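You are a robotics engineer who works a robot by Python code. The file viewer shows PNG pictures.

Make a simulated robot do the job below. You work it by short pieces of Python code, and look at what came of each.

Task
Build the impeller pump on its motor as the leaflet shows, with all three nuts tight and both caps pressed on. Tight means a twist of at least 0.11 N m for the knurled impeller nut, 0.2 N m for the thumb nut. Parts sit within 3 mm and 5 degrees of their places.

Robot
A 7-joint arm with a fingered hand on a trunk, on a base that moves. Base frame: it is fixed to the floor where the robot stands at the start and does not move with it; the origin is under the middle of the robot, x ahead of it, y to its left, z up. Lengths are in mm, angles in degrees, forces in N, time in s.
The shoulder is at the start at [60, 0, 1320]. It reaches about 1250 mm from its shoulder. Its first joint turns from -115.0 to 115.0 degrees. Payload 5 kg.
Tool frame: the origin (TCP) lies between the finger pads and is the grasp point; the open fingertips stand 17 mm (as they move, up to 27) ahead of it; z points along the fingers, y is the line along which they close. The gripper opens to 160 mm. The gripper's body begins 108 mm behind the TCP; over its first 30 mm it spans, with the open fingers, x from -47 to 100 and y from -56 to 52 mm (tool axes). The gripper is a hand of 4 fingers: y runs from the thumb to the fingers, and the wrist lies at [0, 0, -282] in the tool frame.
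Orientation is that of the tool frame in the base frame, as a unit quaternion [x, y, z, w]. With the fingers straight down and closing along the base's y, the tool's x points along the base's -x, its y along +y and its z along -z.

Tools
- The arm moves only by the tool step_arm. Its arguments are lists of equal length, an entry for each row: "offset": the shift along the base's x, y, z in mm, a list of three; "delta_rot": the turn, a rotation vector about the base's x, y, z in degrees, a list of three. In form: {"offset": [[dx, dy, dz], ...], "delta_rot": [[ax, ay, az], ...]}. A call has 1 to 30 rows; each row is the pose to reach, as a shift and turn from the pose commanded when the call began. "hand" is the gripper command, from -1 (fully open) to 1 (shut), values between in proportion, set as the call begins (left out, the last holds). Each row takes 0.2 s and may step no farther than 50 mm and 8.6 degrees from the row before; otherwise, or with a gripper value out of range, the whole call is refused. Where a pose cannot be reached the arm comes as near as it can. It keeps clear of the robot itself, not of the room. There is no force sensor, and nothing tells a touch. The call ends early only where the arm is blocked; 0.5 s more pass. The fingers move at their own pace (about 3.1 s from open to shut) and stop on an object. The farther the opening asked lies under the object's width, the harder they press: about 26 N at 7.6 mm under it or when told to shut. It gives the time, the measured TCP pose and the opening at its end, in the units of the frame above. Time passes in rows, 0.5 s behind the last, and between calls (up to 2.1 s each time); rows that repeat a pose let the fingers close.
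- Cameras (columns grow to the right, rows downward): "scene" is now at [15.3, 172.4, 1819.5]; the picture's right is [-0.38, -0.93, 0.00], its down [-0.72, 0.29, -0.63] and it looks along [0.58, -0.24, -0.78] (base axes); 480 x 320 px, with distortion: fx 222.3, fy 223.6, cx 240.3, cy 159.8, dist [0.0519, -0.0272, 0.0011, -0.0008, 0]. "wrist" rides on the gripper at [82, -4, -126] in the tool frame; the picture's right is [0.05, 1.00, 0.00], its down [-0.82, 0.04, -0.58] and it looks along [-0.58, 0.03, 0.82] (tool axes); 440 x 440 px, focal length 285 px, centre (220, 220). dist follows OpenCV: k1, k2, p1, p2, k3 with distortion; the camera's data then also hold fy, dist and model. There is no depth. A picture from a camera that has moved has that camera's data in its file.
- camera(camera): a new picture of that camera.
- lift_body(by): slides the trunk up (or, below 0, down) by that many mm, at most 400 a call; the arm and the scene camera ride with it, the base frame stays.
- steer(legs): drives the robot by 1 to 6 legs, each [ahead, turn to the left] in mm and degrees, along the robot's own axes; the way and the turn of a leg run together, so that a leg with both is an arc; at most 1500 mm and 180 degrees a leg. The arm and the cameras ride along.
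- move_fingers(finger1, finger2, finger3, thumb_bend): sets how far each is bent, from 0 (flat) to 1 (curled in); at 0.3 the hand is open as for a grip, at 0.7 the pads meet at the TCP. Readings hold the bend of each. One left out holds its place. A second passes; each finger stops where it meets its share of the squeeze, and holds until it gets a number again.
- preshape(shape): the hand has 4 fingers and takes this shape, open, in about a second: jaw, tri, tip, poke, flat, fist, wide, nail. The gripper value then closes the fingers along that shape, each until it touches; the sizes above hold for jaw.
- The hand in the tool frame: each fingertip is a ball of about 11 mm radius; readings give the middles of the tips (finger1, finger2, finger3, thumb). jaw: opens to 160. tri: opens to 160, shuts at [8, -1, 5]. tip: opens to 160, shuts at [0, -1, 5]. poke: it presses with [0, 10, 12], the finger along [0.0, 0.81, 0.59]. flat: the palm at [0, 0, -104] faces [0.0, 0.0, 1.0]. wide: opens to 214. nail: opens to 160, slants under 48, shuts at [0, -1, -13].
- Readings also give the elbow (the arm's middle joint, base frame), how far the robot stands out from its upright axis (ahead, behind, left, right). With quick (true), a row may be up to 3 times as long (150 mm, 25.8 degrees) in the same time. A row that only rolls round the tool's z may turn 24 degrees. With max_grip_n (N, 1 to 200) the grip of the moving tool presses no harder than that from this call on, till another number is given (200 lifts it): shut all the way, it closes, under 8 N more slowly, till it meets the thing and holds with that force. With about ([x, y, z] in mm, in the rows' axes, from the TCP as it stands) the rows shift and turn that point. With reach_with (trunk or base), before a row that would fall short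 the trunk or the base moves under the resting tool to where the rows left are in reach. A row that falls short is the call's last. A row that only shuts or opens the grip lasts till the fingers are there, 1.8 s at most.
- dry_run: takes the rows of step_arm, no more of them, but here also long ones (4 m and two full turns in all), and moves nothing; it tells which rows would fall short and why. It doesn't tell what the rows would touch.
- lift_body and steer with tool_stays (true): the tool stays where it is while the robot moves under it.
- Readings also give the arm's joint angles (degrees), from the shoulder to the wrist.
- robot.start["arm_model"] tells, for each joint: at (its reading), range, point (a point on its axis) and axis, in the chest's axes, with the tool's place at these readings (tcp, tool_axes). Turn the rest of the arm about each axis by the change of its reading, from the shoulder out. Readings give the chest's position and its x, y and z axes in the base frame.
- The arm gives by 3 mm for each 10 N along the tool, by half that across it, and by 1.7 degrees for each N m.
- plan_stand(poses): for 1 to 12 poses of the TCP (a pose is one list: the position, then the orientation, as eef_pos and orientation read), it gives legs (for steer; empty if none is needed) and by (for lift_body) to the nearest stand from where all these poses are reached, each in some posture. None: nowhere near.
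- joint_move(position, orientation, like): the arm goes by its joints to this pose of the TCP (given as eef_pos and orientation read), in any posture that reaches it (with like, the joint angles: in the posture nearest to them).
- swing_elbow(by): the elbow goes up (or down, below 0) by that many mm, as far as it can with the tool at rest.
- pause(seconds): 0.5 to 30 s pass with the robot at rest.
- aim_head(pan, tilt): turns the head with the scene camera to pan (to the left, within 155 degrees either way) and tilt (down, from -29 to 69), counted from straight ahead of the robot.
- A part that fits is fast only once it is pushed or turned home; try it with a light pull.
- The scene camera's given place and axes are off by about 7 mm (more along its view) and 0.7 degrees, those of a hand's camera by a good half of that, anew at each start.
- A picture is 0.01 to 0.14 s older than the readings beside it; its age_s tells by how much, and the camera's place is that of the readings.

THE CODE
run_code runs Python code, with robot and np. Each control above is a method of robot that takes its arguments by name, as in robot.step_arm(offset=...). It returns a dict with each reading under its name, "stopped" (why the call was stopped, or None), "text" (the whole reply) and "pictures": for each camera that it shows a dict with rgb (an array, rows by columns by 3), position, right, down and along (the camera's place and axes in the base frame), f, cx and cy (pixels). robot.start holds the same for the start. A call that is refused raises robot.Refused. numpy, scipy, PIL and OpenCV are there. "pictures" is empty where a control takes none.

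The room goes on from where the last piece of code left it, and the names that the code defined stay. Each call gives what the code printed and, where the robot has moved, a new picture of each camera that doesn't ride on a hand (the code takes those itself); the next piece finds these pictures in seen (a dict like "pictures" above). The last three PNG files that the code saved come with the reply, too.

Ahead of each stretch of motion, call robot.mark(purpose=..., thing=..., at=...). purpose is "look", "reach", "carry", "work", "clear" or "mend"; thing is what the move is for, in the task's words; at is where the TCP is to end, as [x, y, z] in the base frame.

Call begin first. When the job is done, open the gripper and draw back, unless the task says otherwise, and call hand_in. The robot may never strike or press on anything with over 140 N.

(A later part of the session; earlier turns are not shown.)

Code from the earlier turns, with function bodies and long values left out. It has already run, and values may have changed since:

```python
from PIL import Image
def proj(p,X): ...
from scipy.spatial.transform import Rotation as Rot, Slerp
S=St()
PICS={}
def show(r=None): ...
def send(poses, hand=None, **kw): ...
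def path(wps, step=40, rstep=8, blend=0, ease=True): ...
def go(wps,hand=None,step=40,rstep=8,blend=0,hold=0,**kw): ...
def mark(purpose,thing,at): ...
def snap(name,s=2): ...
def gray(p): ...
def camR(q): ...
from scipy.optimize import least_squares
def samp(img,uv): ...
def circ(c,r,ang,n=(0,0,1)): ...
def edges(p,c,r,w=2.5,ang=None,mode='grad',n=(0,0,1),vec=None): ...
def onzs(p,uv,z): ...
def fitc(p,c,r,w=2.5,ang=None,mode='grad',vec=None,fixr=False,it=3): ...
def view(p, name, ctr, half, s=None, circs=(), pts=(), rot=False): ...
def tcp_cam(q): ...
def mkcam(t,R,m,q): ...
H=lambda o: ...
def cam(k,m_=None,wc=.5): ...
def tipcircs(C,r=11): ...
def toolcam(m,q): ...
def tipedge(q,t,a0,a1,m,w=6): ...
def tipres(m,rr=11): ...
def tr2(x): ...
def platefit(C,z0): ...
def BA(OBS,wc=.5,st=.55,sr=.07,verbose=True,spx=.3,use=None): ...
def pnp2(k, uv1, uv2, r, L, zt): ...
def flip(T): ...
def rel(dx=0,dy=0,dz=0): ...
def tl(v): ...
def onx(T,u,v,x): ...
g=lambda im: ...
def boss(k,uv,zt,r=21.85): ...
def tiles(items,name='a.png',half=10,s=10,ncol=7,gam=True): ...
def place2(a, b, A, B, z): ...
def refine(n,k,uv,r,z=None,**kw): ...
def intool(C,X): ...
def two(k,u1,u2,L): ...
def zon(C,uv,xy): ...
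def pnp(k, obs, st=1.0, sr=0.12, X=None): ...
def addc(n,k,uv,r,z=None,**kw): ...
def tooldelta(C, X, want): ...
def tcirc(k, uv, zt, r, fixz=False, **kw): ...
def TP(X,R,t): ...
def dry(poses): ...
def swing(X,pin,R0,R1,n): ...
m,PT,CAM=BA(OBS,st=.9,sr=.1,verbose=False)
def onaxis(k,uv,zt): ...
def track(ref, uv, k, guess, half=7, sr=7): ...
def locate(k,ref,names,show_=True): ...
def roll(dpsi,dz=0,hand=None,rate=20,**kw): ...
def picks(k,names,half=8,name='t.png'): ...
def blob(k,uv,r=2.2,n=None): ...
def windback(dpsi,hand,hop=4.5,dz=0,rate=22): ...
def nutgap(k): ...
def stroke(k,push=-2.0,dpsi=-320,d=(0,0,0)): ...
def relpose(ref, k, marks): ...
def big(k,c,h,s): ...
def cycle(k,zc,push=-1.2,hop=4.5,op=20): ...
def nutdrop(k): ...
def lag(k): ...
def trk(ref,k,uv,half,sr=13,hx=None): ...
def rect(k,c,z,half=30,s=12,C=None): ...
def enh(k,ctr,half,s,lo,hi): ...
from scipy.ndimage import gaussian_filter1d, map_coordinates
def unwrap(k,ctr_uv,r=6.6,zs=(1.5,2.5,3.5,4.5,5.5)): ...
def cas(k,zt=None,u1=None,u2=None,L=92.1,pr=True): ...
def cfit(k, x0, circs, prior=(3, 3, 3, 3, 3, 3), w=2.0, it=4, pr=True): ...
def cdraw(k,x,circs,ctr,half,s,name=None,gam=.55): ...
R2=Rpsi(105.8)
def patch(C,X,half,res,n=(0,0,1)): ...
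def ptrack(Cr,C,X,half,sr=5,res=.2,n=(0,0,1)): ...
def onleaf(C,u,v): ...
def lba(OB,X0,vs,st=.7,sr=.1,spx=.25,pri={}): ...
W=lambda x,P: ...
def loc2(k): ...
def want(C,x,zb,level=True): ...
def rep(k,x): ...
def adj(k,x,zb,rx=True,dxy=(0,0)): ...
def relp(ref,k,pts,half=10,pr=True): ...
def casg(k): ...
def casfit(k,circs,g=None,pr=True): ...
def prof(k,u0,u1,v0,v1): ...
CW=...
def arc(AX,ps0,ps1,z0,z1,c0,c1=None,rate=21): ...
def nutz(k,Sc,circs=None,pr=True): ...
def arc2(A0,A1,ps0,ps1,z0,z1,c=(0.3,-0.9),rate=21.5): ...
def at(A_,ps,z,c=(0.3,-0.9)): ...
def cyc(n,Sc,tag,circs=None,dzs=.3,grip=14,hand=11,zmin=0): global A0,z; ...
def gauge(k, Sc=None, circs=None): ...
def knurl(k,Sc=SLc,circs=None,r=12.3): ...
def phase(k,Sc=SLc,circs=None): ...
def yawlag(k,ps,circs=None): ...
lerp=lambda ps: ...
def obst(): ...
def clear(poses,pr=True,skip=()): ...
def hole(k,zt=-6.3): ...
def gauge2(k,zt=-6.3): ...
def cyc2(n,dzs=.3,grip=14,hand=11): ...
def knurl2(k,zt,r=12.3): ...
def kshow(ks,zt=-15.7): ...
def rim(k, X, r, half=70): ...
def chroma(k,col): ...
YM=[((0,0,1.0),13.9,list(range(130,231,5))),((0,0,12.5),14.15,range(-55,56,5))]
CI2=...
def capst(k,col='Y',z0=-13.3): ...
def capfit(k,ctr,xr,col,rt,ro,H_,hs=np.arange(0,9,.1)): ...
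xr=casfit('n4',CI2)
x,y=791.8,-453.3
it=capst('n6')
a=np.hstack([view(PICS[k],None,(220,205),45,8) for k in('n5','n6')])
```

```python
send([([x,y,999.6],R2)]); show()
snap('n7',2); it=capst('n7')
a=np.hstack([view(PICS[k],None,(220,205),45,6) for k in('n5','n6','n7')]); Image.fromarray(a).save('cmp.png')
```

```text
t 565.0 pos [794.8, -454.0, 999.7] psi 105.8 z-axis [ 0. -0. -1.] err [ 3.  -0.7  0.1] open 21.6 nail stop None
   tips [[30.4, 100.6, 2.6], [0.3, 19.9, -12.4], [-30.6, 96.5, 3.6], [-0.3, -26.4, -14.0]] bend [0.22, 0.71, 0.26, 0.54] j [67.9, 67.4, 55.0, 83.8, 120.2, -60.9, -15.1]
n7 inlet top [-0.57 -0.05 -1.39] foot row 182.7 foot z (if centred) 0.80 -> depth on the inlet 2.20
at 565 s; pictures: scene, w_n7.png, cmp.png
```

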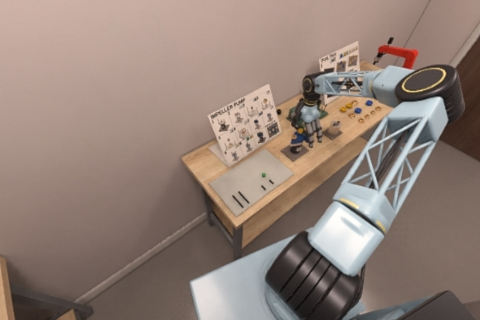

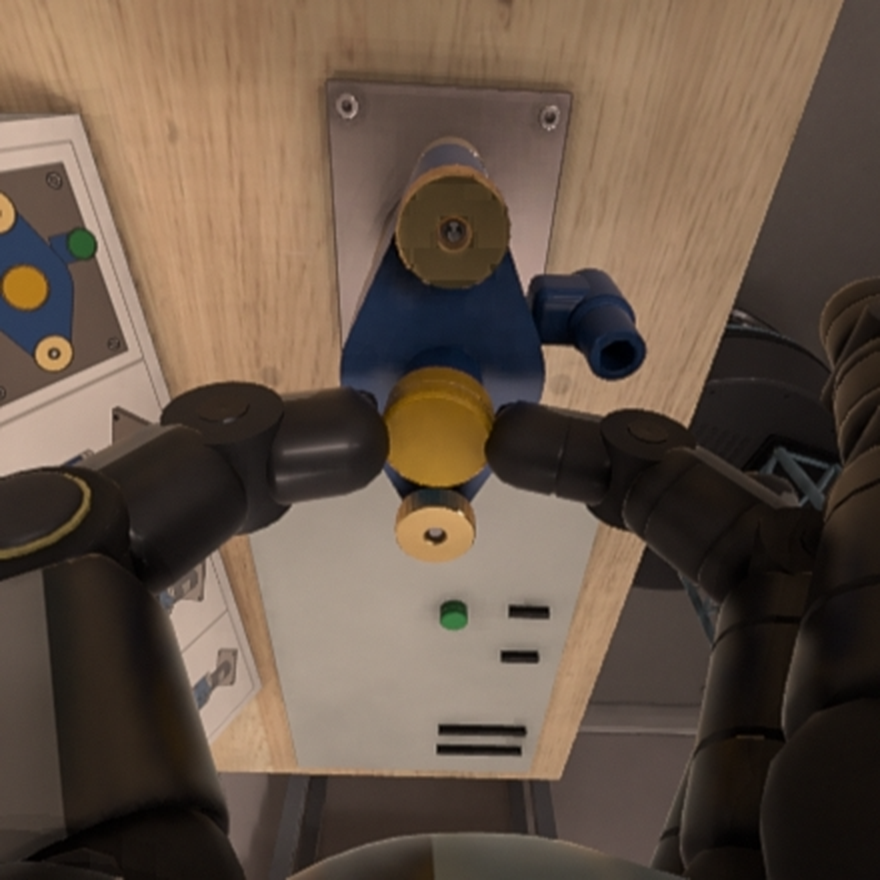

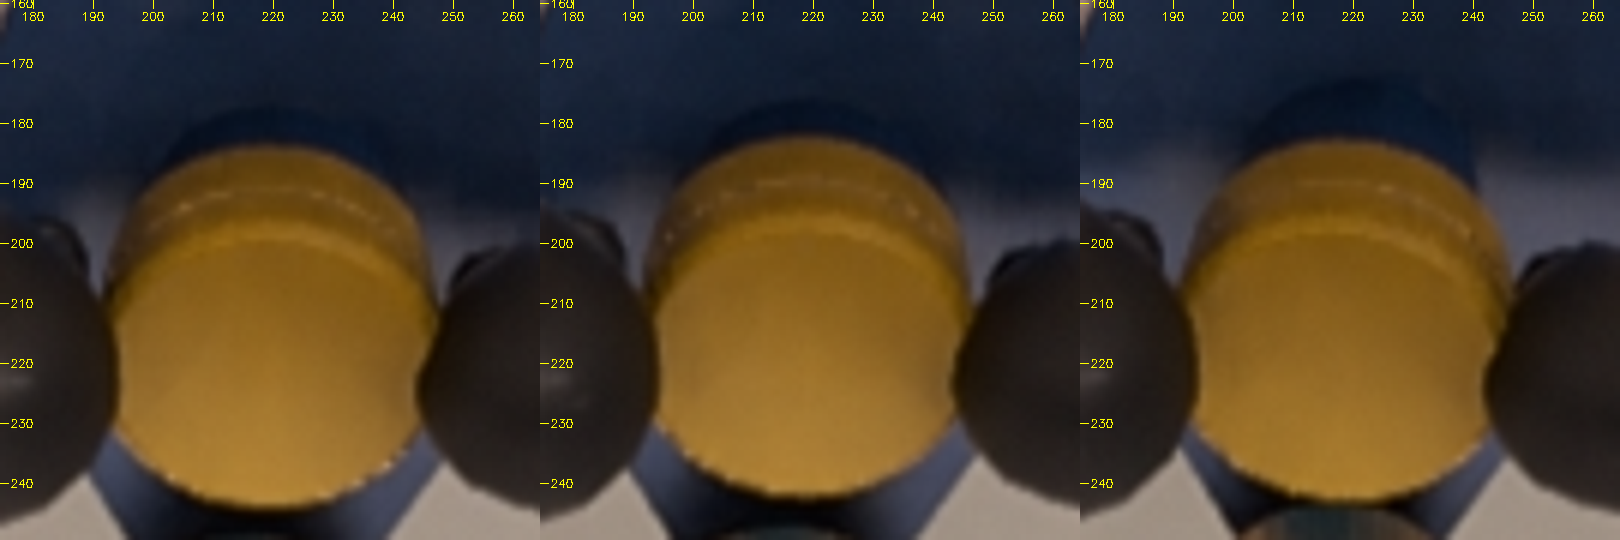

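```python
print(YM); print(CI2); print(CW)
for k in('n5','n6','n7'):
    xc=cfit(chroma(k,'Y'),[-0.8,-1,-11.5,0,0,0],YM,prior=(2,2,2,4,4,.01))
    globals()['xc_'+k]=xc
    xr=casfit(k,CI2); print('   inlet top',np.round(W(xr,[0,0,-20]),2))
a=np.hstack([cdraw(k,globals()['xc_'+k],YM,(220,205),45,8) for k in('n6','n7')]); Image.fromarray(a).save('cmp.png')
for l in S.log[-8:]: print(np.round(l[0],1),np.round(l[2],1),np.round(np.degrees((l[3]*l[1].inv()).as_rotvec()),2),l[4])
```

```text
[((0, 0, 1.0), 13.9, [130, 135, 140, 145, 150, 155, 160, 165, 170, 175, 180, 185, 190, 195, 200, 205, 210, 215, 220, 225, 230]), ((0, 0, 12.5), 14.15, range(-55, 56, 5))]
[((15.97, 44.33, -12), 4.62, range(0, 360, 8)), ((16.1, 43.93, -12), 7.33, range(100, 300, 8)), ((0, 0, 0), 29.43, [72, 75, 78, 81, 84, 87, 90, 93, 96, 99, 102, -102, -99, -96, -93, -90, -87, -84, -81, -78, -75, -72]), ((45.8, 0.6, -15.6), 3.7, range(0, 360, 8)), ((-46.5, 0.2, -15.6), 3.7, range(0, 360, 8)), ((45.8, 0.6, -15.6), 12.15, range(100, 261, 8))]
[((0, 0, -20), 8.5, range(0, 360, 8)), ((0, 0, -20), 11.55, range(0, 360, 8)), ((15.97, 44.33, -12), 4.62, range(0, 360, 8)), ((16.1, 43.93, -12), 7.33, range(0, 360, 8)), ((0, 0, 0), 29.43, [72, 75, 78, 81, 84, 87, 90, 93, 96, 99, 102, 105, 108, -108, -105, -102, -99, -96, -93, -90, -87, -84, -81, -78, -75, -72]), ((46.05, 0, 0), 10.5, range(-60, 61, 6))]
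n5c pose [  2.03  -0.99 -17.24  -0.16  -2.15  -0.  ] sd [0.43 0.26 0.7  1.9  1.59 0.01] dr [-0.03  0.09] res 0.25
n5 pose [-0.9  -0.82 13.2  -0.08  0.08 -0.41] sd [0.05 0.02 0.07 0.07 0.05 0.03] dr [ 0.27 -0.38  0.06 -0.04 -0.07  0.  ] res 0.26
   inlet top [-0.92 -0.85 -6.8 ]
n6c pose [  1.31  -0.95 -11.16   7.35 -27.05   0.  ] sd [0.81 0.16 0.78 0.94 1.96 0.01] dr [-0.02  0.03] res 0.08
n6 pose [-0.8  -1.15 14.86  0.39  0.02 -0.33] sd [0.05 0.03 0.09 0.08 0.07 0.02] dr [-0.14 -0.07  0.01 -0.13 -0.1   0.24] res 0.28
   inlet top [-0.81 -1.02 -5.14]
n7c pose [  2.74  -3.21 -17.03 -12.2   -3.57   0.  ] sd [0.2  0.22 0.33 1.4  0.78 0.01] dr [-0.01  0.02] res 0.26
n7 pose [-0.61 -0.08 18.61  0.11 -0.12 -0.35] sd [0.05 0.02 0.09 0.08 0.07 0.03] dr [-0.13 -0.07  0.06 -0.14 -0.18  0.2 ] res 0.29
   inlet top [-0.57 -0.05 -1.39]
[ 789.7 -454.1  999. ] [ 790.9 -454.2 1005.4] [ 0.14 -0.39  0.05] 558.3
[ 789.7 -454.1  993. ] [ 791.9 -454.4 1003.2] [ 0.09 -0.64  0.05] 558.9
[ 791.6 -453.4 1010. ] [ 791.9 -453.8 1009.6] [0.   0.   0.05] 559.7
[ 791.8 -453.3 1010.5] [ 791.8 -453.3 1011.2] [0.   0.   0.05] 561.0
[ 791.8 -453.3  994.6] [ 792.7 -453.   995.8] [0.   0.   0.05] 561.8
[ 791.8 -453.3  994.4] [ 792.4 -453.3  995.3] [ 0.02 -0.16  0.05] 563.5
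[ 791.8 -453.3  997.6] [ 792.5 -453.9  996.3] [0.   0.   0.05] 564.4
[ 791.8 -453.3  999.6] [ 794.8 -454.   999.7] [0.   0.   0.05] 565.0
at 565 s; pictures: cmp.png
```

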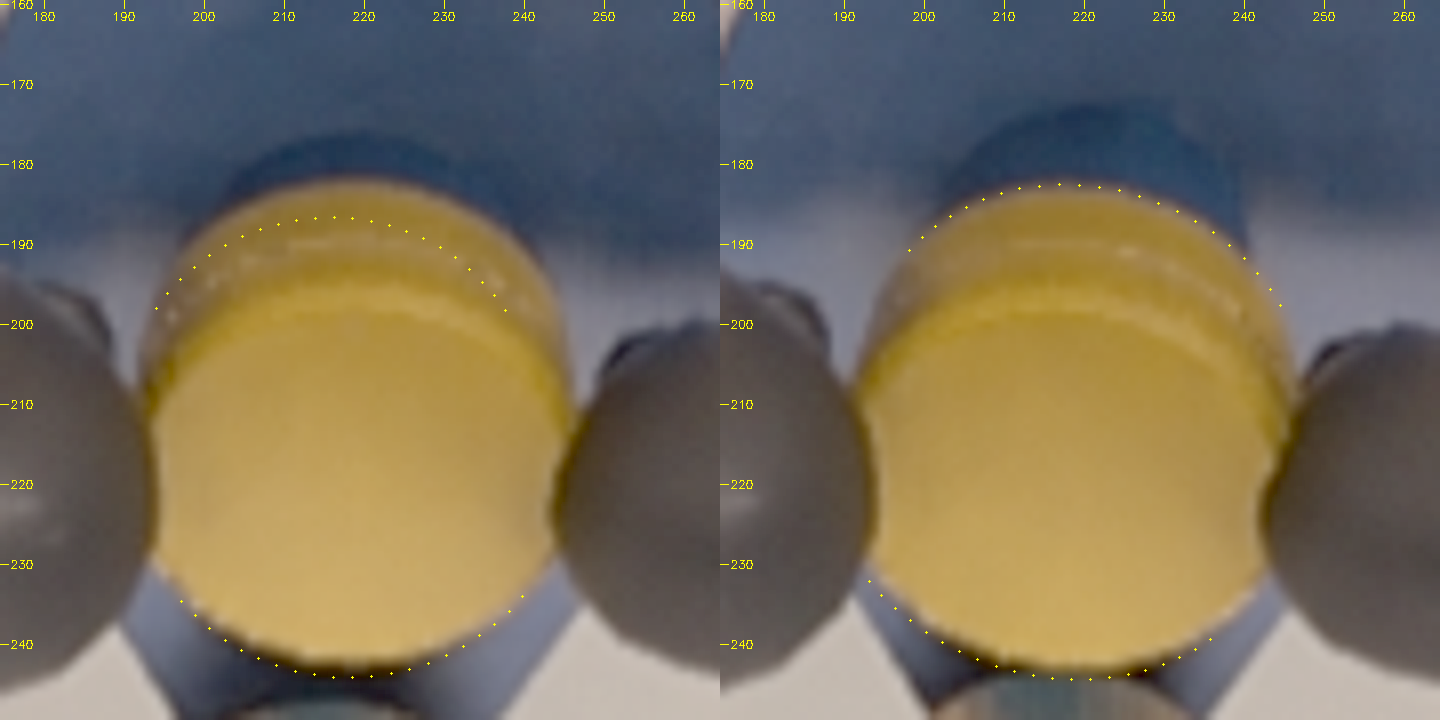

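```python
def edgepts(k,cols,v0,v1,sign,key=None,sig=3):
    a=np.asarray(PICS[k]['rgb']).astype(float)
    a=a[...,0]-a[...,2] if key is None else key(a)
    o=[]
    for u in cols:
        lo,hi=v0(u),v1(u); vs=np.arange(lo,hi,.1); p=map_coordinates(a,[vs,np.full_like(vs,u)],order=1)
        g=sign*np.gradient(gaussian_filter1d(p,sig)); o.append((u,vs[np.argmax(g)]))
    return np.array(o)
def arc(vc,R,s,uc=219): return lambda u:vc+s*(R-np.sqrt(max(R*R-(u-uc)**2,0)))
EP={}
for k,(vf,vb) in dict(n5=(183.7,244.5),n6=(182.3,242.5),n7=(182.7,243)).items():
    f=edgepts(k,np.arange(199,242,1.5),lambda u:arc(vf,27,1)(u)-3,lambda u:arc(vf,27,1)(u)+3,1)
    b=edgepts(k,np.arange(199,239,1.5),lambda u:arc(vb,29,-1)(u)-3,lambda u:arc(vb,29,-1)(u)+3,-1)
    c=edgepts(k,np.arange(203,236,1.5),lambda u:arc(vf+12.3,29,1)(u)-2.5,lambda u:arc(vf+12.3,29,1)(u)+3,1)
    EP[k]=(f,b,c)
a=np.hstack([view(PICS[k],None,(220,210),40,8,pts=[np.vstack(EP[k])]) for k in('n5','n7')]); Image.fromarray(a).save('cmp.png')
def cdist(T,x,z,r,pts,side):
    an=np.radians(np.arange(-100,100,.5)+(0 if side>0 else 180)); u=proj(T,W(x,np.stack([r*np.cos(an),r*np.sin(an),z+0*an],1)))
    d=np.linalg.norm(pts[:,None]-u[None],axis=2); j=d.argmin(1); j=np.clip(j,1,len(an)-2); t=u[j+1]-u[j-1]; t/=np.linalg.norm(t,axis=1)[:,None]
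    return (pts-u[j])[:,0]*t[:,1]-(pts-u[j])[:,1]*t[:,0]
T=toolcam(m,PICS['n5'])
x5=np.array([-.92,-.85,-11.8,0,0,0])
for i,(z,side) in enumerate([(12.3,1),(0.6,-1),(1.2,1)]):
    o=least_squares(lambda y:np.r_[cdist(T,x5,y[0],y[1],EP['n5'][i],side),(y[0]-z)*.3],[z,14]); print(i,o.x,np.abs(o.fun).mean()); globals()['ym%d'%i]=o.x
for k in EP:
    o=least_squares(lambda y:np.r_[cdist(T,np.r_[y,0],*ym0,EP[k][0],1),cdist(T,np.r_[y,0],*ym1,EP[k][1],-1),cdist(T,np.r_[y,0],*ym2,EP[k][2],1),(y[0]+.9)*.5,y[4]*.05],x5[:5],loss='soft_l1',f_scale=.3); print(k,np.round(o.x,2),np.abs(o.fun).mean())
```

```text
0 [11.6  14.44] 0.138684378567541
1 [-1.5  13.48] 0.16566647085372072
2 [ 1.15 13.93] 0.25447554454735843
n5 [ -0.91  -0.77 -11.8    1.13  -0.1 ] 0.1687942926617433
n6 [ -1.12  -0.85 -10.07   3.08   0.33] 0.19653566862885524
n7 [ -0.94  -1.02 -10.66   1.37  -1.35] 0.27615343497253053
at 565 s; pictures: cmp.png
```

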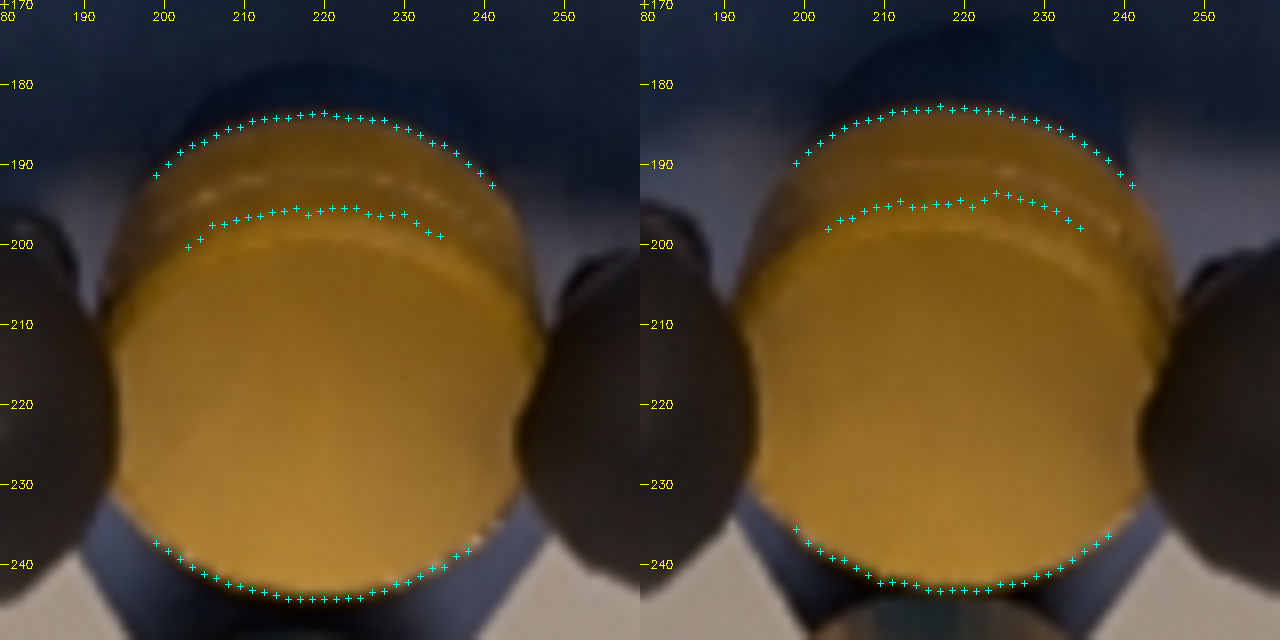

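```python
mark('mend','yellow cap',[792,-453.3,1010])
send([([792.3,-453.3,1004],R2),([792.2,-453.2,1010],R2)]); show()
snap('n8',2); it=capst('n8')
a=np.hstack([(255*(view(PICS[k],None,(220,208),40,10)/255.)**.7).astype(np.uint8) for k in('n5','n8')]); Image.fromarray(a).save('cmp.png')
```

```text
t 565.8 pos [790.7, -454.2, 1011.0] psi 105.8 z-axis [ 0. -0. -1.] err [-1.5 -1.   1. ] open 21.6 nail stop None
   tips [[29.6, 99.1, 3.1], [0.3, 19.9, -12.4], [-29.8, 94.4, 5.4], [-0.3, -26.4, -14.0]] bend [0.23, 0.71, 0.27, 0.54] j [68.2, 66.7, 55.4, 84.0, 120.7, -61.4, -15.2]
n8 inlet top [-0.04 -1.07  7.94] foot row 182.6 foot z (if centred) -0.09 -> depth on the inlet -8.03
at 566 s; pictures: scene, w_n8.png, cmp.png
```

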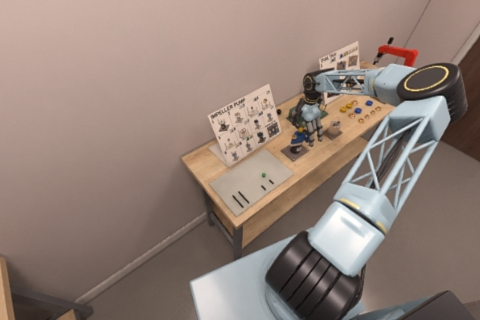

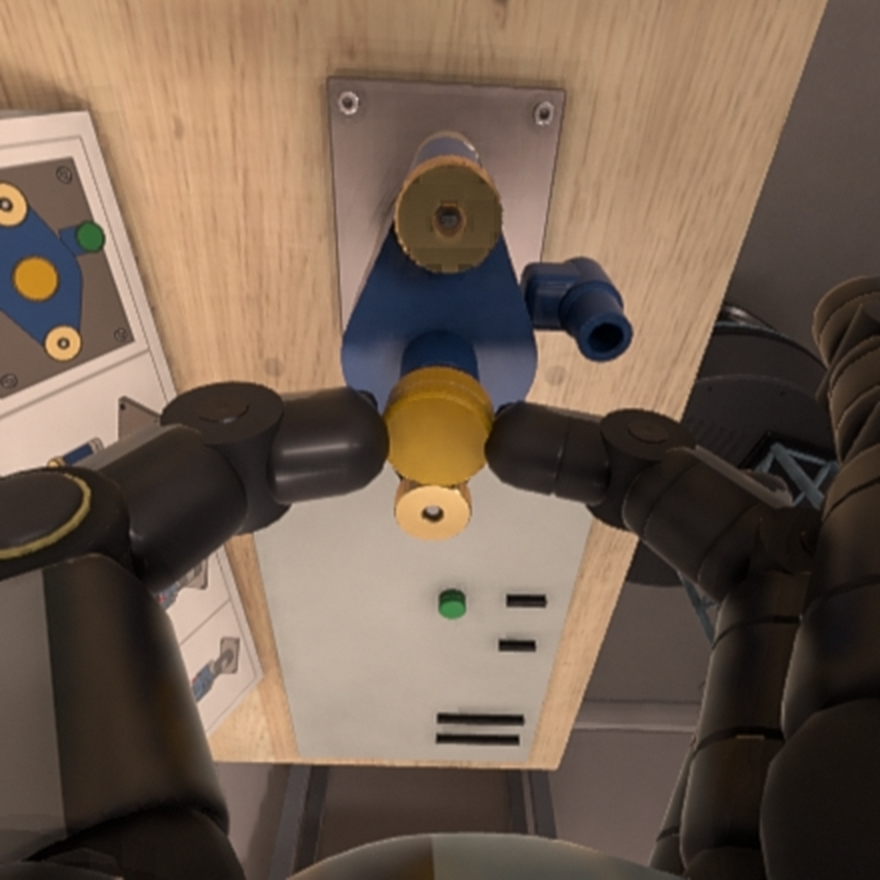

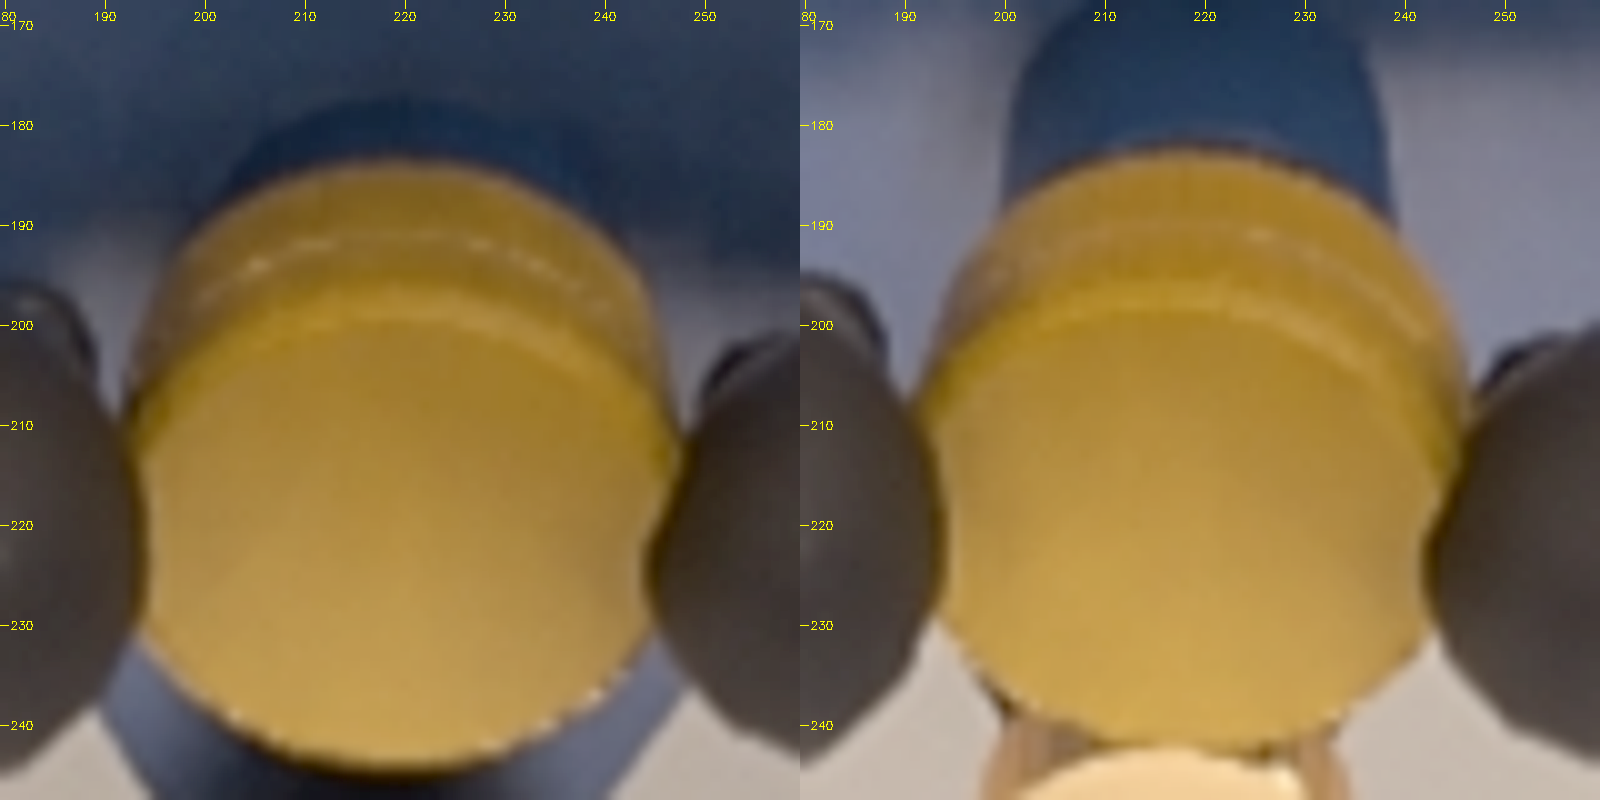

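```python
from scipy.optimize import minimize
T=toolcam(m,PICS['n5'])
# profile of the cap's surface: (z,r) from below the foot up the side, over the chamfer, onto the top
prof=[(z,14.15) for z in np.arange(11,1.3,-.25)]+[(1.3*(1-t),14.15-1.3*t) for t in np.arange(0,1,.15)]+[(0,r) for r in np.arange(12.85,10,-.2)]
prof=np.array(prof); ans=np.radians(np.arange(-56,57,4.))
def unwrap(k,x):
    a=np.asarray(PICS[k]['rgb']).astype(float); a=a[...,0]+a[...,1]-a[...,2]
    P=np.array([[r*np.cos(t),r*np.sin(t),z] for t in ans for z,r in prof]); u=proj(T,W(x,P))
    U=map_coordinates(a,[u[:,1],u[:,0]],order=3).reshape(len(ans),-1); return U
def hp(U): U=gaussian_filter1d(U,1.5,axis=1); D=np.gradient(U,axis=1); return D-D.mean(1,keepdims=True)
U5=unwrap('n5',x5); ref=gaussian_filter1d(hp(U5),2,axis=0)
def sil(k,x):
    return np.r_[cdist(T,x,*ym0,EP[k][0],1),cdist(T,x,*ym1,EP[k][1],-1)]
k='n8'; f=edgepts(k,np.arange(199,242,1.5),lambda u:arc(182.6,27,1)(u)-3,lambda u:arc(182.6,27,1)(u)+3,1)
b=edgepts(k,np.r_[195,196,197,198,235,236.5,238,239.5,241],lambda u:arc(243,29,-1,218)(u)-3,lambda u:arc(243,29,-1,218)(u)+3,-1); EP[k]=(f,b)
for k in('n5','n6','n7','n8'):
    o_=[]
    for th in np.arange(-14,7,2.):
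        o=least_squares(lambda y:np.r_[sil(k,np.r_[y[:3],th,y[3],0]),(y[0]+.9)*.5,y[3]*.2],[-.9,-1,-11,0],loss='soft_l1',f_scale=.3); xx=np.r_[o.x[:3],th,o.x[3],0]
        D=hp(unwrap(k,xx)); o_.append((th,round((D*ref).sum()/np.linalg.norm(D)/np.linalg.norm(ref),3),round(o.cost,2),np.round(xx,1)))
    print(k,[(a_,b_,c_) for a_,b_,c_,_ in o_]); print('   best',max(o_,key=lambda t:t[1])[3])
```

```text
n5 [(np.float64(-14.0), np.float64(0.126), np.float64(2.19)), (np.float64(-12.0), np.float64(0.229), np.float64(1.75)), (np.float64(-10.0), np.float64(0.366), np.float64(1.42)), (np.float64(-8.0), np.float64(0.527), np.float64(1.18)), (np.float64(-6.0), np.float64(0.688), np.float64(1.0)), (np.float64(-4.0), np.float64(0.83), np.float64(0.87)), (np.float64(-2.0), np.float64(0.931), np.float64(0.77)), (np.float64(0.0), np.float64(0.974), np.float64(0.71)), (np.float64(2.0), np.float64(0.952), np.float64(0.7)), (np.float64(4.0), np.float64(0.87), np.float64(0.74)), (np.float64(6.0), np.float64(0.742), np.float64(0.85))]
   best [ -0.9  -0.9 -11.8   0.   -0.3   0. ]
n6 [(np.float64(-14.0), np.float64(0.111), np.float64(1.7)), (np.float64(-12.0), np.float64(0.195), np.float64(1.37)), (np.float64(-10.0), np.float64(0.307), np.float64(1.15)), (np.float64(-8.0), np.float64(0.442), np.float64(1.01)), (np.float64(-6.0), np.float64(0.587), np.float64(0.93)), (np.float64(-4.0), np.float64(0.725), np.float64(0.89)), (np.float64(-2.0), np.float64(0.833), np.float64(0.87)), (np.float64(0.0), np.float64(0.896), np.float64(0.87)), (np.float64(2.0), np.float64(0.908), np.float64(0.89)), (np.float64(4.0), np.float64(0.871), np.float64(0.93)), (np.float64(6.0), np.float64(0.787), np.float64(1.02))]
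   best [-1.2 -1.  -9.8  2.  -1.1  0. ]
n7 [(np.float64(-14.0), np.float64(0.474), np.float64(1.56)), (np.float64(-12.0), np.float64(0.608), np.float64(1.26)), (np.float64(-10.0), np.float64(0.734), np.float64(1.09)), (np.float64(-8.0), np.float64(0.836), np.float64(1.02)), (np.float64(-6.0), np.float64(0.9), np.float64(1.02)), (np.float64(-4.0), np.float64(0.919), np.float64(1.08)), (np.float64(-2.0), np.float64(0.885), np.float64(1.18)), (np.float64(0.0), np.float64(0.801), np.float64(1.29)), (np.float64(2.0), np.float64(0.675), np.float64(1.42)), (np.float64(4.0), np.float64(0.526), np.float64(1.56)), (np.float64(6.0), np.float64(0.376), np.float64(1.71))]
   best [ -0.9  -1.7 -10.8  -4.   -0.3   0. ]
n8 [(np.float64(-14.0), np.float64(0.459), np.float64(1.13)), (np.float64(-12.0), np.float64(0.582), np.float64(0.91)), (np.float64(-10.0), np.float64(0.692), np.float64(0.77)), (np.float64(-8.0), np.float64(0.778), np.float64(0.69)), (np.float64(-6.0), np.float64(0.827), np.float64(0.65)), (np.float64(-4.0), np.float64(0.836), np.float64(0.64)), (np.float64(-2.0), np.float64(0.809), np.float64(0.64)), (np.float64(0.0), np.float64(0.752), np.float64(0.65)), (np.float64(2.0), np.float64(0.658), np.float64(0.66)), (np.float64(4.0), np.float64(0.528), np.float64(0.69)), (np.float64(6.0), np.float64(0.375), np.float64(0.74))]
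   best [ -1.2  -1.8 -10.   -4.   -0.7   0. ]
at 566 s; pictures: none, as the robot has not moved
```

```python
snap('n9',0); show(); xr=casfit('n9',CI2); it=W(xr,[0,0,-20]); print(it, S.p+S.R.apply(it))
for k in('n4','n5','n6','n7','n8'):
    xr=casfit(k,CI2,pr=False); q=PICS[k]; print(k,np.round(q['tcp']+q['R'].apply(W(xr,[0,0,-20])),2))
```

```text
t 565.8 pos [790.7, -454.2, 1011.0] psi 105.8 z-axis [ 0. -0. -1.] err [-1.5 -1.   1. ] open 21.6 nail stop None
   tips [[29.6, 99.1, 3.1], [0.3, 19.9, -12.4], [-29.8, 94.4, 5.4], [-0.3, -26.4, -14.0]] bend [0.23, 0.71, 0.27, 0.54] j [68.2, 66.7, 55.4, 84.0, 120.7, -61.4, -15.2]
n9 pose [-0.01 -1.07 27.9  -0.04 -0.04 -0.4 ] sd [0.05 0.02 0.08 0.04 0.07 0.02] dr [-0.07 -0.02  0.07  0.01 -0.15  0.35] res 0.26
[ 0.01 -1.08  7.9 ] [ 791.74 -453.91 1003.1 ]
n4 [ 792.59 -453.53 1001.57]
n5 [ 792.95 -452.18 1002.1 ]
n6 [ 793.26 -452.84 1001.44]
n7 [ 794.69 -453.44 1001.09]
n8 [ 791.72 -453.87 1003.06]
at 566 s; pictures: none, as the robot has not moved
```

```python
RT=R2*Rot.from_euler('x',4.5,degrees=True)
mark('mend','yellow cap',[791.8,-453.4,996])
send([([791.8,-453.4,1009],R2*Rot.from_euler('x',3,degrees=True)),([791.8,-453.4,1005.5],RT)]); show()
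snap('n10',2); xr=casfit('n10',CI2); it=W(xr,[0,0,-20]); print(it)
def relcap(xr,xc,Hc=12.3,top=(0,0,-20)):
    Rr=Rot.from_rotvec(np.radians(xr[3:])); f=Rr.inv().apply(W(xc,[0,0,Hc])-xr[:3])-top
    tl_=np.degrees((Rr.inv()*Rot.from_rotvec(np.radians(xc[3:]))).as_rotvec())
    print('cap foot from the pipe top (casing axes)',np.round(f,2),'tilt',np.round(tl_[:2],1)); return f
xcap=np.array([-1.1,-1.8,-10.3,-4.6,-.5,0]); relcap(xr,xcap)
```

```text
t 566.7 pos [791.7, -455.0, 1005.8] psi 105.8 z-axis [ 0.08  0.02 -1.  ] err [-0.1 -1.6  0.3] open 21.3 nail stop None
   tips [[29.6, 99.1, 3.1], [0.3, 19.9, -12.4], [-29.8, 94.4, 5.4], [-0.3, -26.4, -14.0]] bend [0.23, 0.71, 0.27, 0.54] j [71.1, 66.9, 56.6, 86.8, 120.0, -56.5, -15.2]
n10 pose [-0.7   0.73 23.86 -4.    0.02 -0.61] sd [0.06 0.02 0.07 0.1  0.05 0.04] dr [-0.12  0.01  0.02 -0.11 -0.18  0.14] res 0.36
[-0.71 -0.67  3.91]
cap foot from the pipe top (casing axes) [-0.49 -0.01 -1.96] tilt [-0.6 -0.5]
at 567 s; pictures: scene, w_n10.png
```

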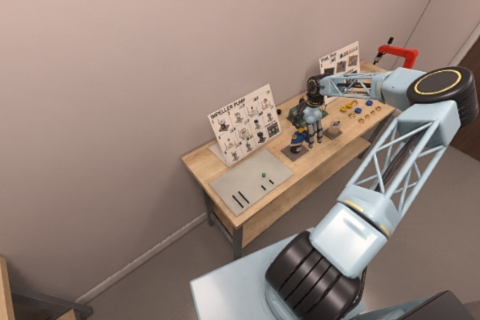

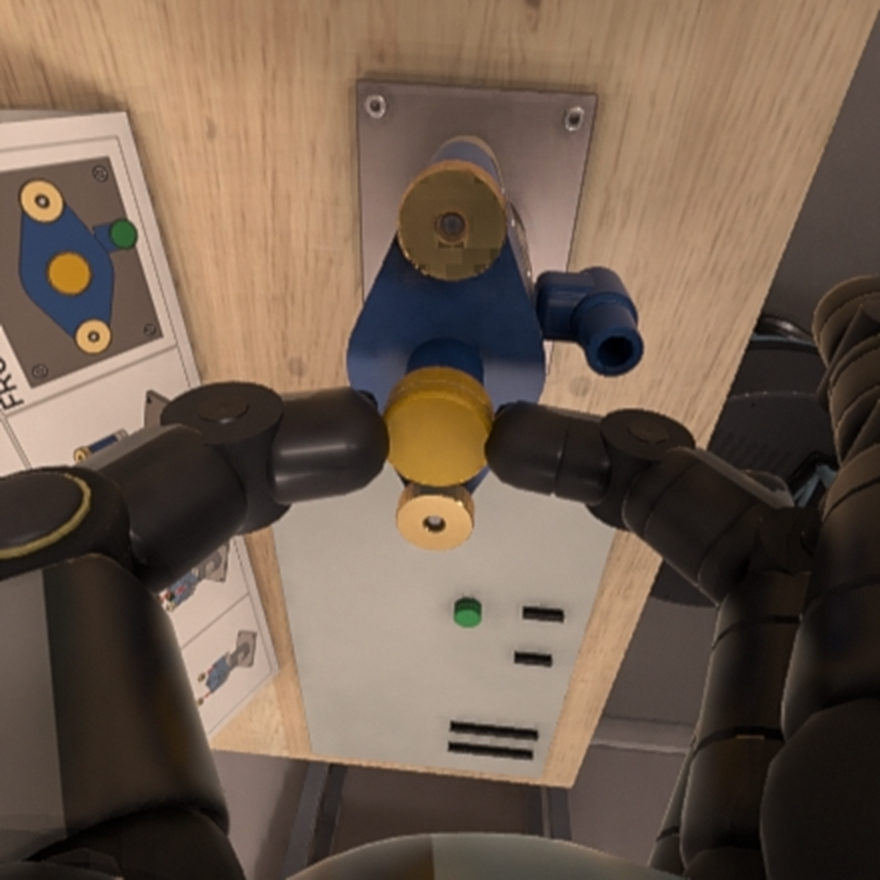

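```python
x,y=791.8,-453.4
send([([x,y,z],RT) for z in (1002.5,999.5,996.5)]); show()
snap('n11',2); xr=casfit('n11',CI2); relcap(xr,xcap); capst('n11')
a=np.hstack([(255*(view(PICS[k],None,(220,205),45,8)/255.)**.7).astype(np.uint8) for k in('n10','n11')]); Image.fromarray(a).save('cmp.png')
```

```text
t 567.7 pos [792.1, -453.6, 998.9] psi 105.6 z-axis [ 0.08  0.02 -1.  ] err [ 0.3 -0.2  2.4] open 21.3 nail stop None
   tips [[29.6, 99.1, 3.1], [0.3, 19.9, -12.4], [-29.8, 94.4, 5.4], [-0.3, -26.4, -14.0]] bend [0.23, 0.71, 0.27, 0.54] j [70.8, 67.4, 56.2, 86.7, 119.6, -56.0, -15.0]
n11 pose [-0.02  0.46 15.96 -4.36 -0.12 -0.44] sd [0.06 0.03 0.08 0.1  0.07 0.02] dr [-0.02 -0.07  0.02 -0.11 -0.15  0.17] res 0.31
cap foot from the pipe top (casing axes) [-1.21 -0.21  5.94] tilt [-0.2 -0.4]
n11 inlet top [ 0.01 -1.06 -3.98] foot row 182.6 foot z (if centred) -0.18 -> depth on the inlet 3.80
at 568 s; pictures: scene, w_n11.png, cmp.png
```

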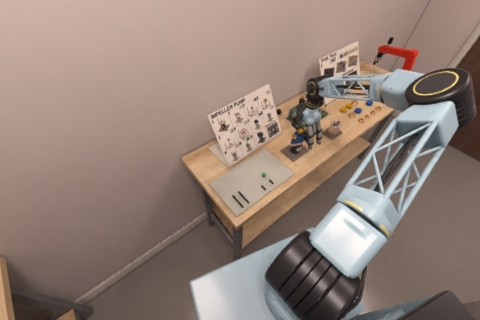

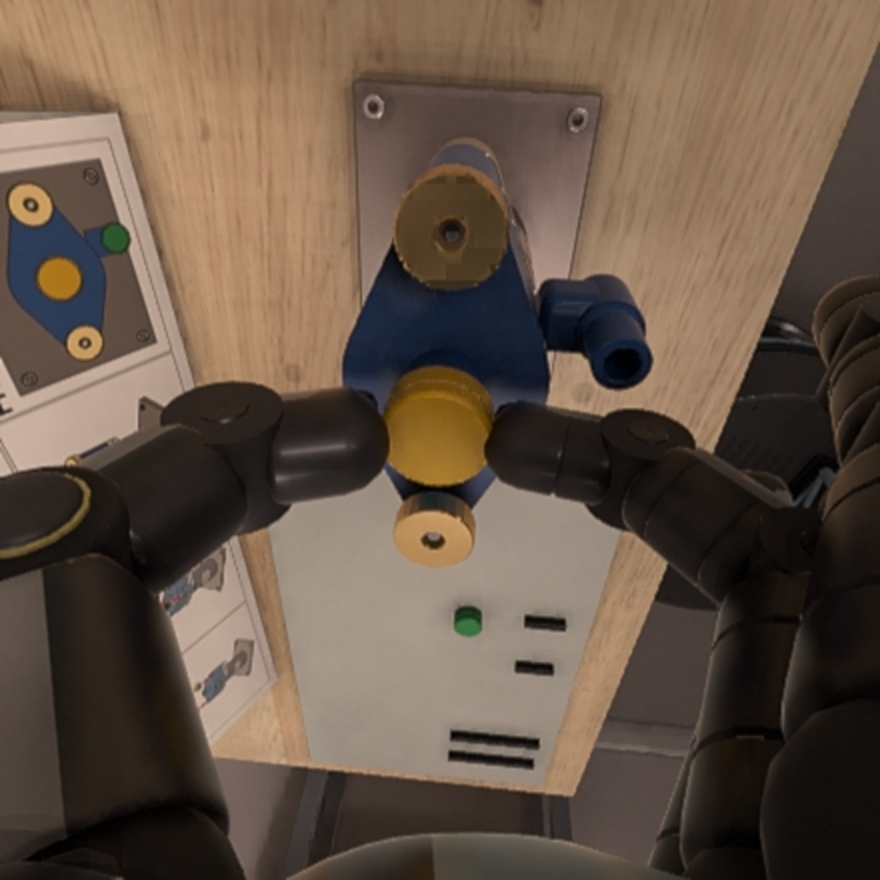

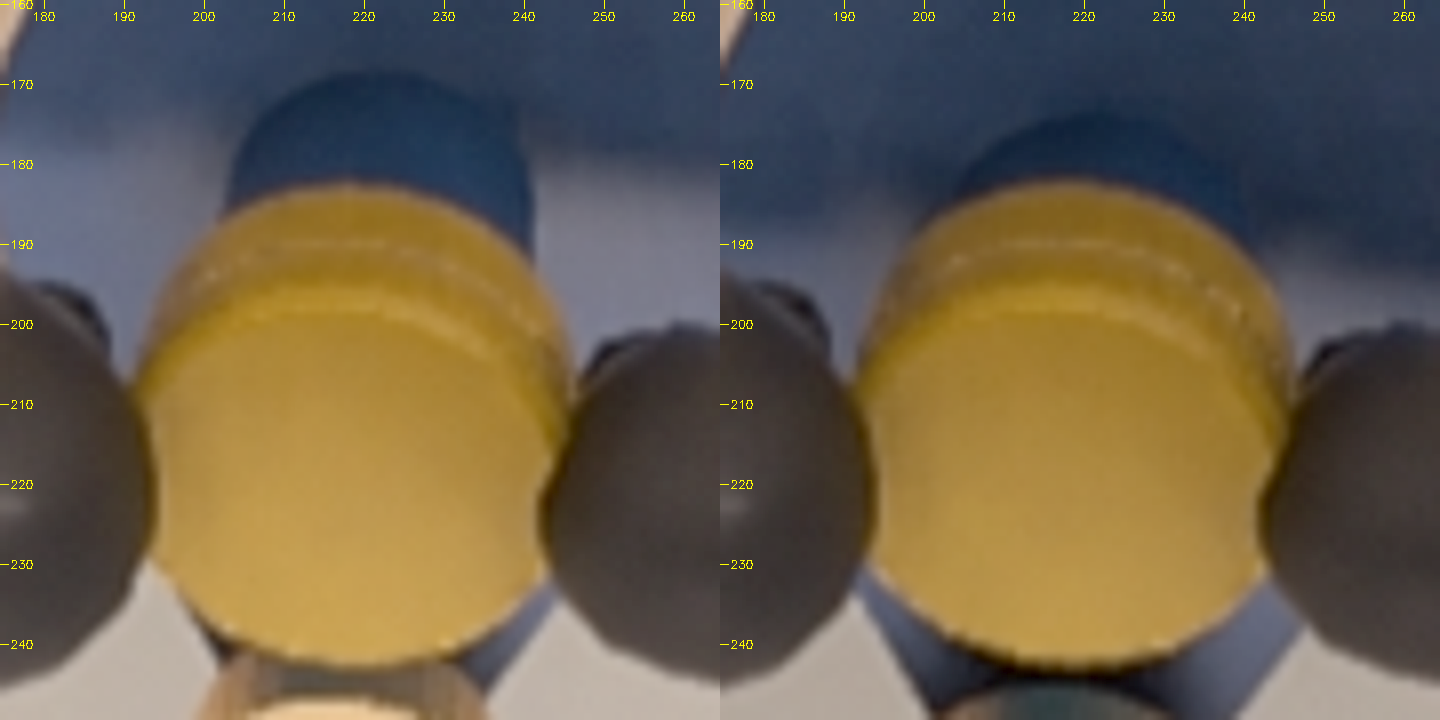

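```python
send([([x,y,z],RT) for z in (994,991.5)]); show()
snap('n12',2); xr=casfit('n12',CI2); relcap(xr,xcap); capst('n12')
a=np.hstack([(255*(view(PICS[k],None,(220,205),45,6)/255.)**.7).astype(np.uint8) for k in('n5','n11','n12')]); Image.fromarray(a).save('cmp.png')
```

```text
t 568.6 pos [793.5, -454.2, 994.7] psi 105.6 z-axis [ 0.08  0.02 -1.  ] err [ 1.7 -0.8  3.2] open 22.5 nail stop None
   tips [[29.7, 98.4, 3.0], [0.7, 19.8, -14.1], [-29.8, 94.4, 5.4], [-0.4, -24.6, -14.0]] bend [0.24, 0.71, 0.27, 0.54] j [70.7, 67.7, 56.0, 86.6, 119.4, -55.8, -15.0]
n12 pose [-0.39  0.46 13.58 -4.6  -0.17 -0.38] sd [0.04 0.02 0.07 0.07 0.06 0.02] dr [-0.11 -0.02 -0.03 -0.11 -0.2   0.14] res 0.27
cap foot from the pipe top (casing axes) [-0.84 -0.35  8.32] tilt [-0.  -0.3]
n12 inlet top [-0.34 -1.14 -6.35] foot row 184.6 foot z (if centred) -1.58 -> depth on the inlet 4.77
at 569 s; pictures: scene, w_n12.png, cmp.png
```

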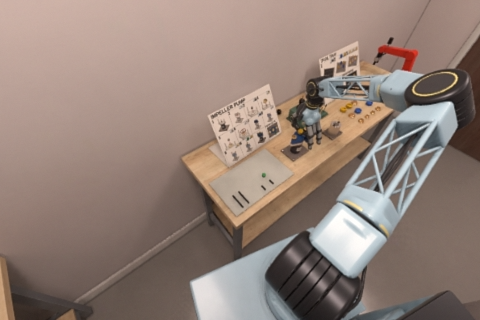

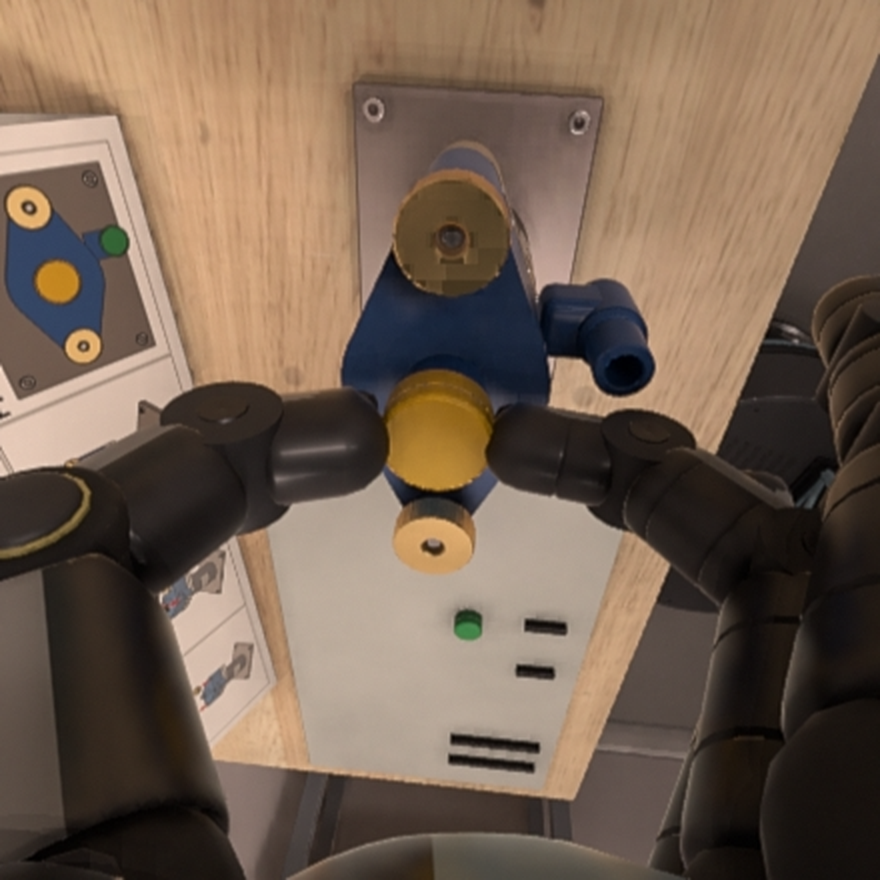

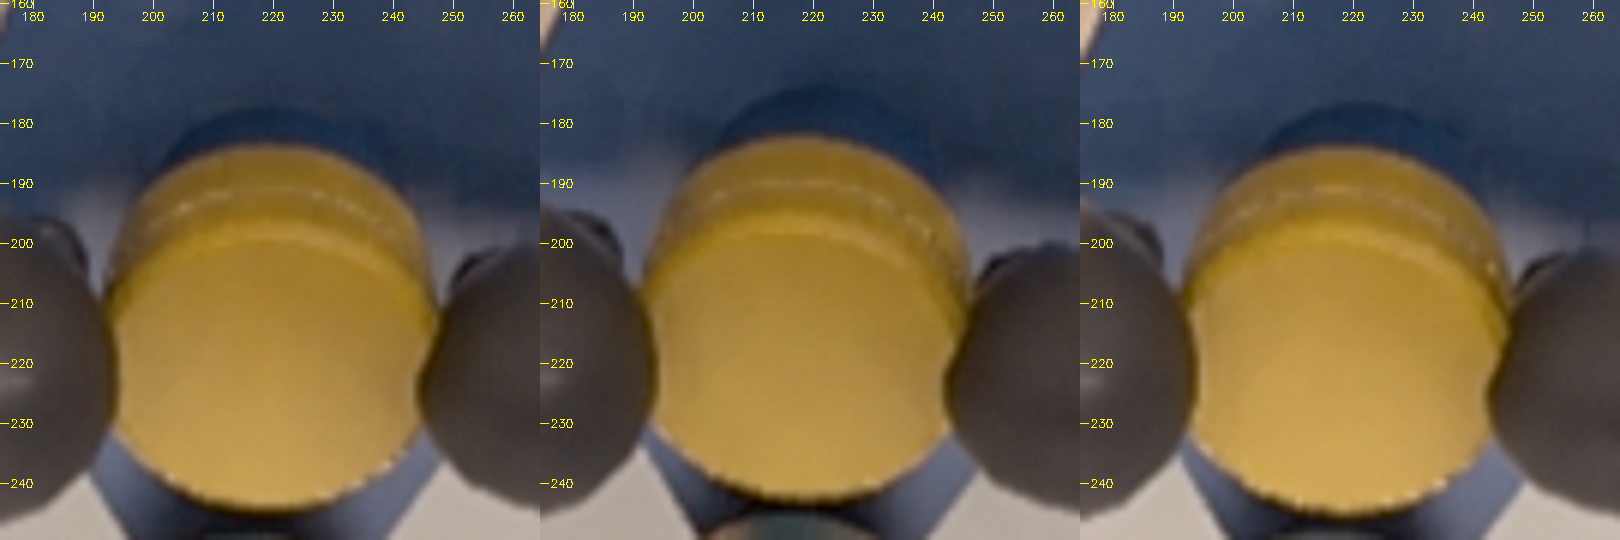

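```python
send([([x,y,z],RT) for z in (991.2,990,988.5)],hand=1,max_grip_n=17); show()
snap('n13',2); xr=casfit('n13',CI2); capst('n13')
a=np.hstack([(255*(view(PICS[k],None,(220,205),45,6)/255.)**.7).astype(np.uint8) for k in('n5','n12','n13')]); Image.fromarray(a).save('cmp.png')
```

```text
t 569.5 pos [793.0, -452.9, 993.3] psi 105.6 z-axis [ 0.08  0.02 -1.  ] err [1.2 0.5 4.8] open 22.5 nail stop None
   tips [[29.9, 95.1, 4.2], [0.7, 19.8, -14.1], [-30.3, 95.1, 5.2], [0.1, -25.4, -14.8]] bend [0.27, 0.71, 0.27, 0.54] j [70.7, 67.8, 56.0, 86.6, 119.3, -55.6, -14.9]
n13 pose [-0.72  0.26 12.01 -4.73 -0.15 -0.59] sd [0.05 0.02 0.08 0.05 0.06 0.03] dr [ 0.02 -0.05 -0.05 -0.27 -0.2   0.26] res 0.32
n13 inlet top [-0.68 -1.39 -7.92] foot row 184.7 foot z (if centred) -1.06 -> depth on the inlet 6.87
at 570 s; pictures: scene, w_n13.png, cmp.png
```

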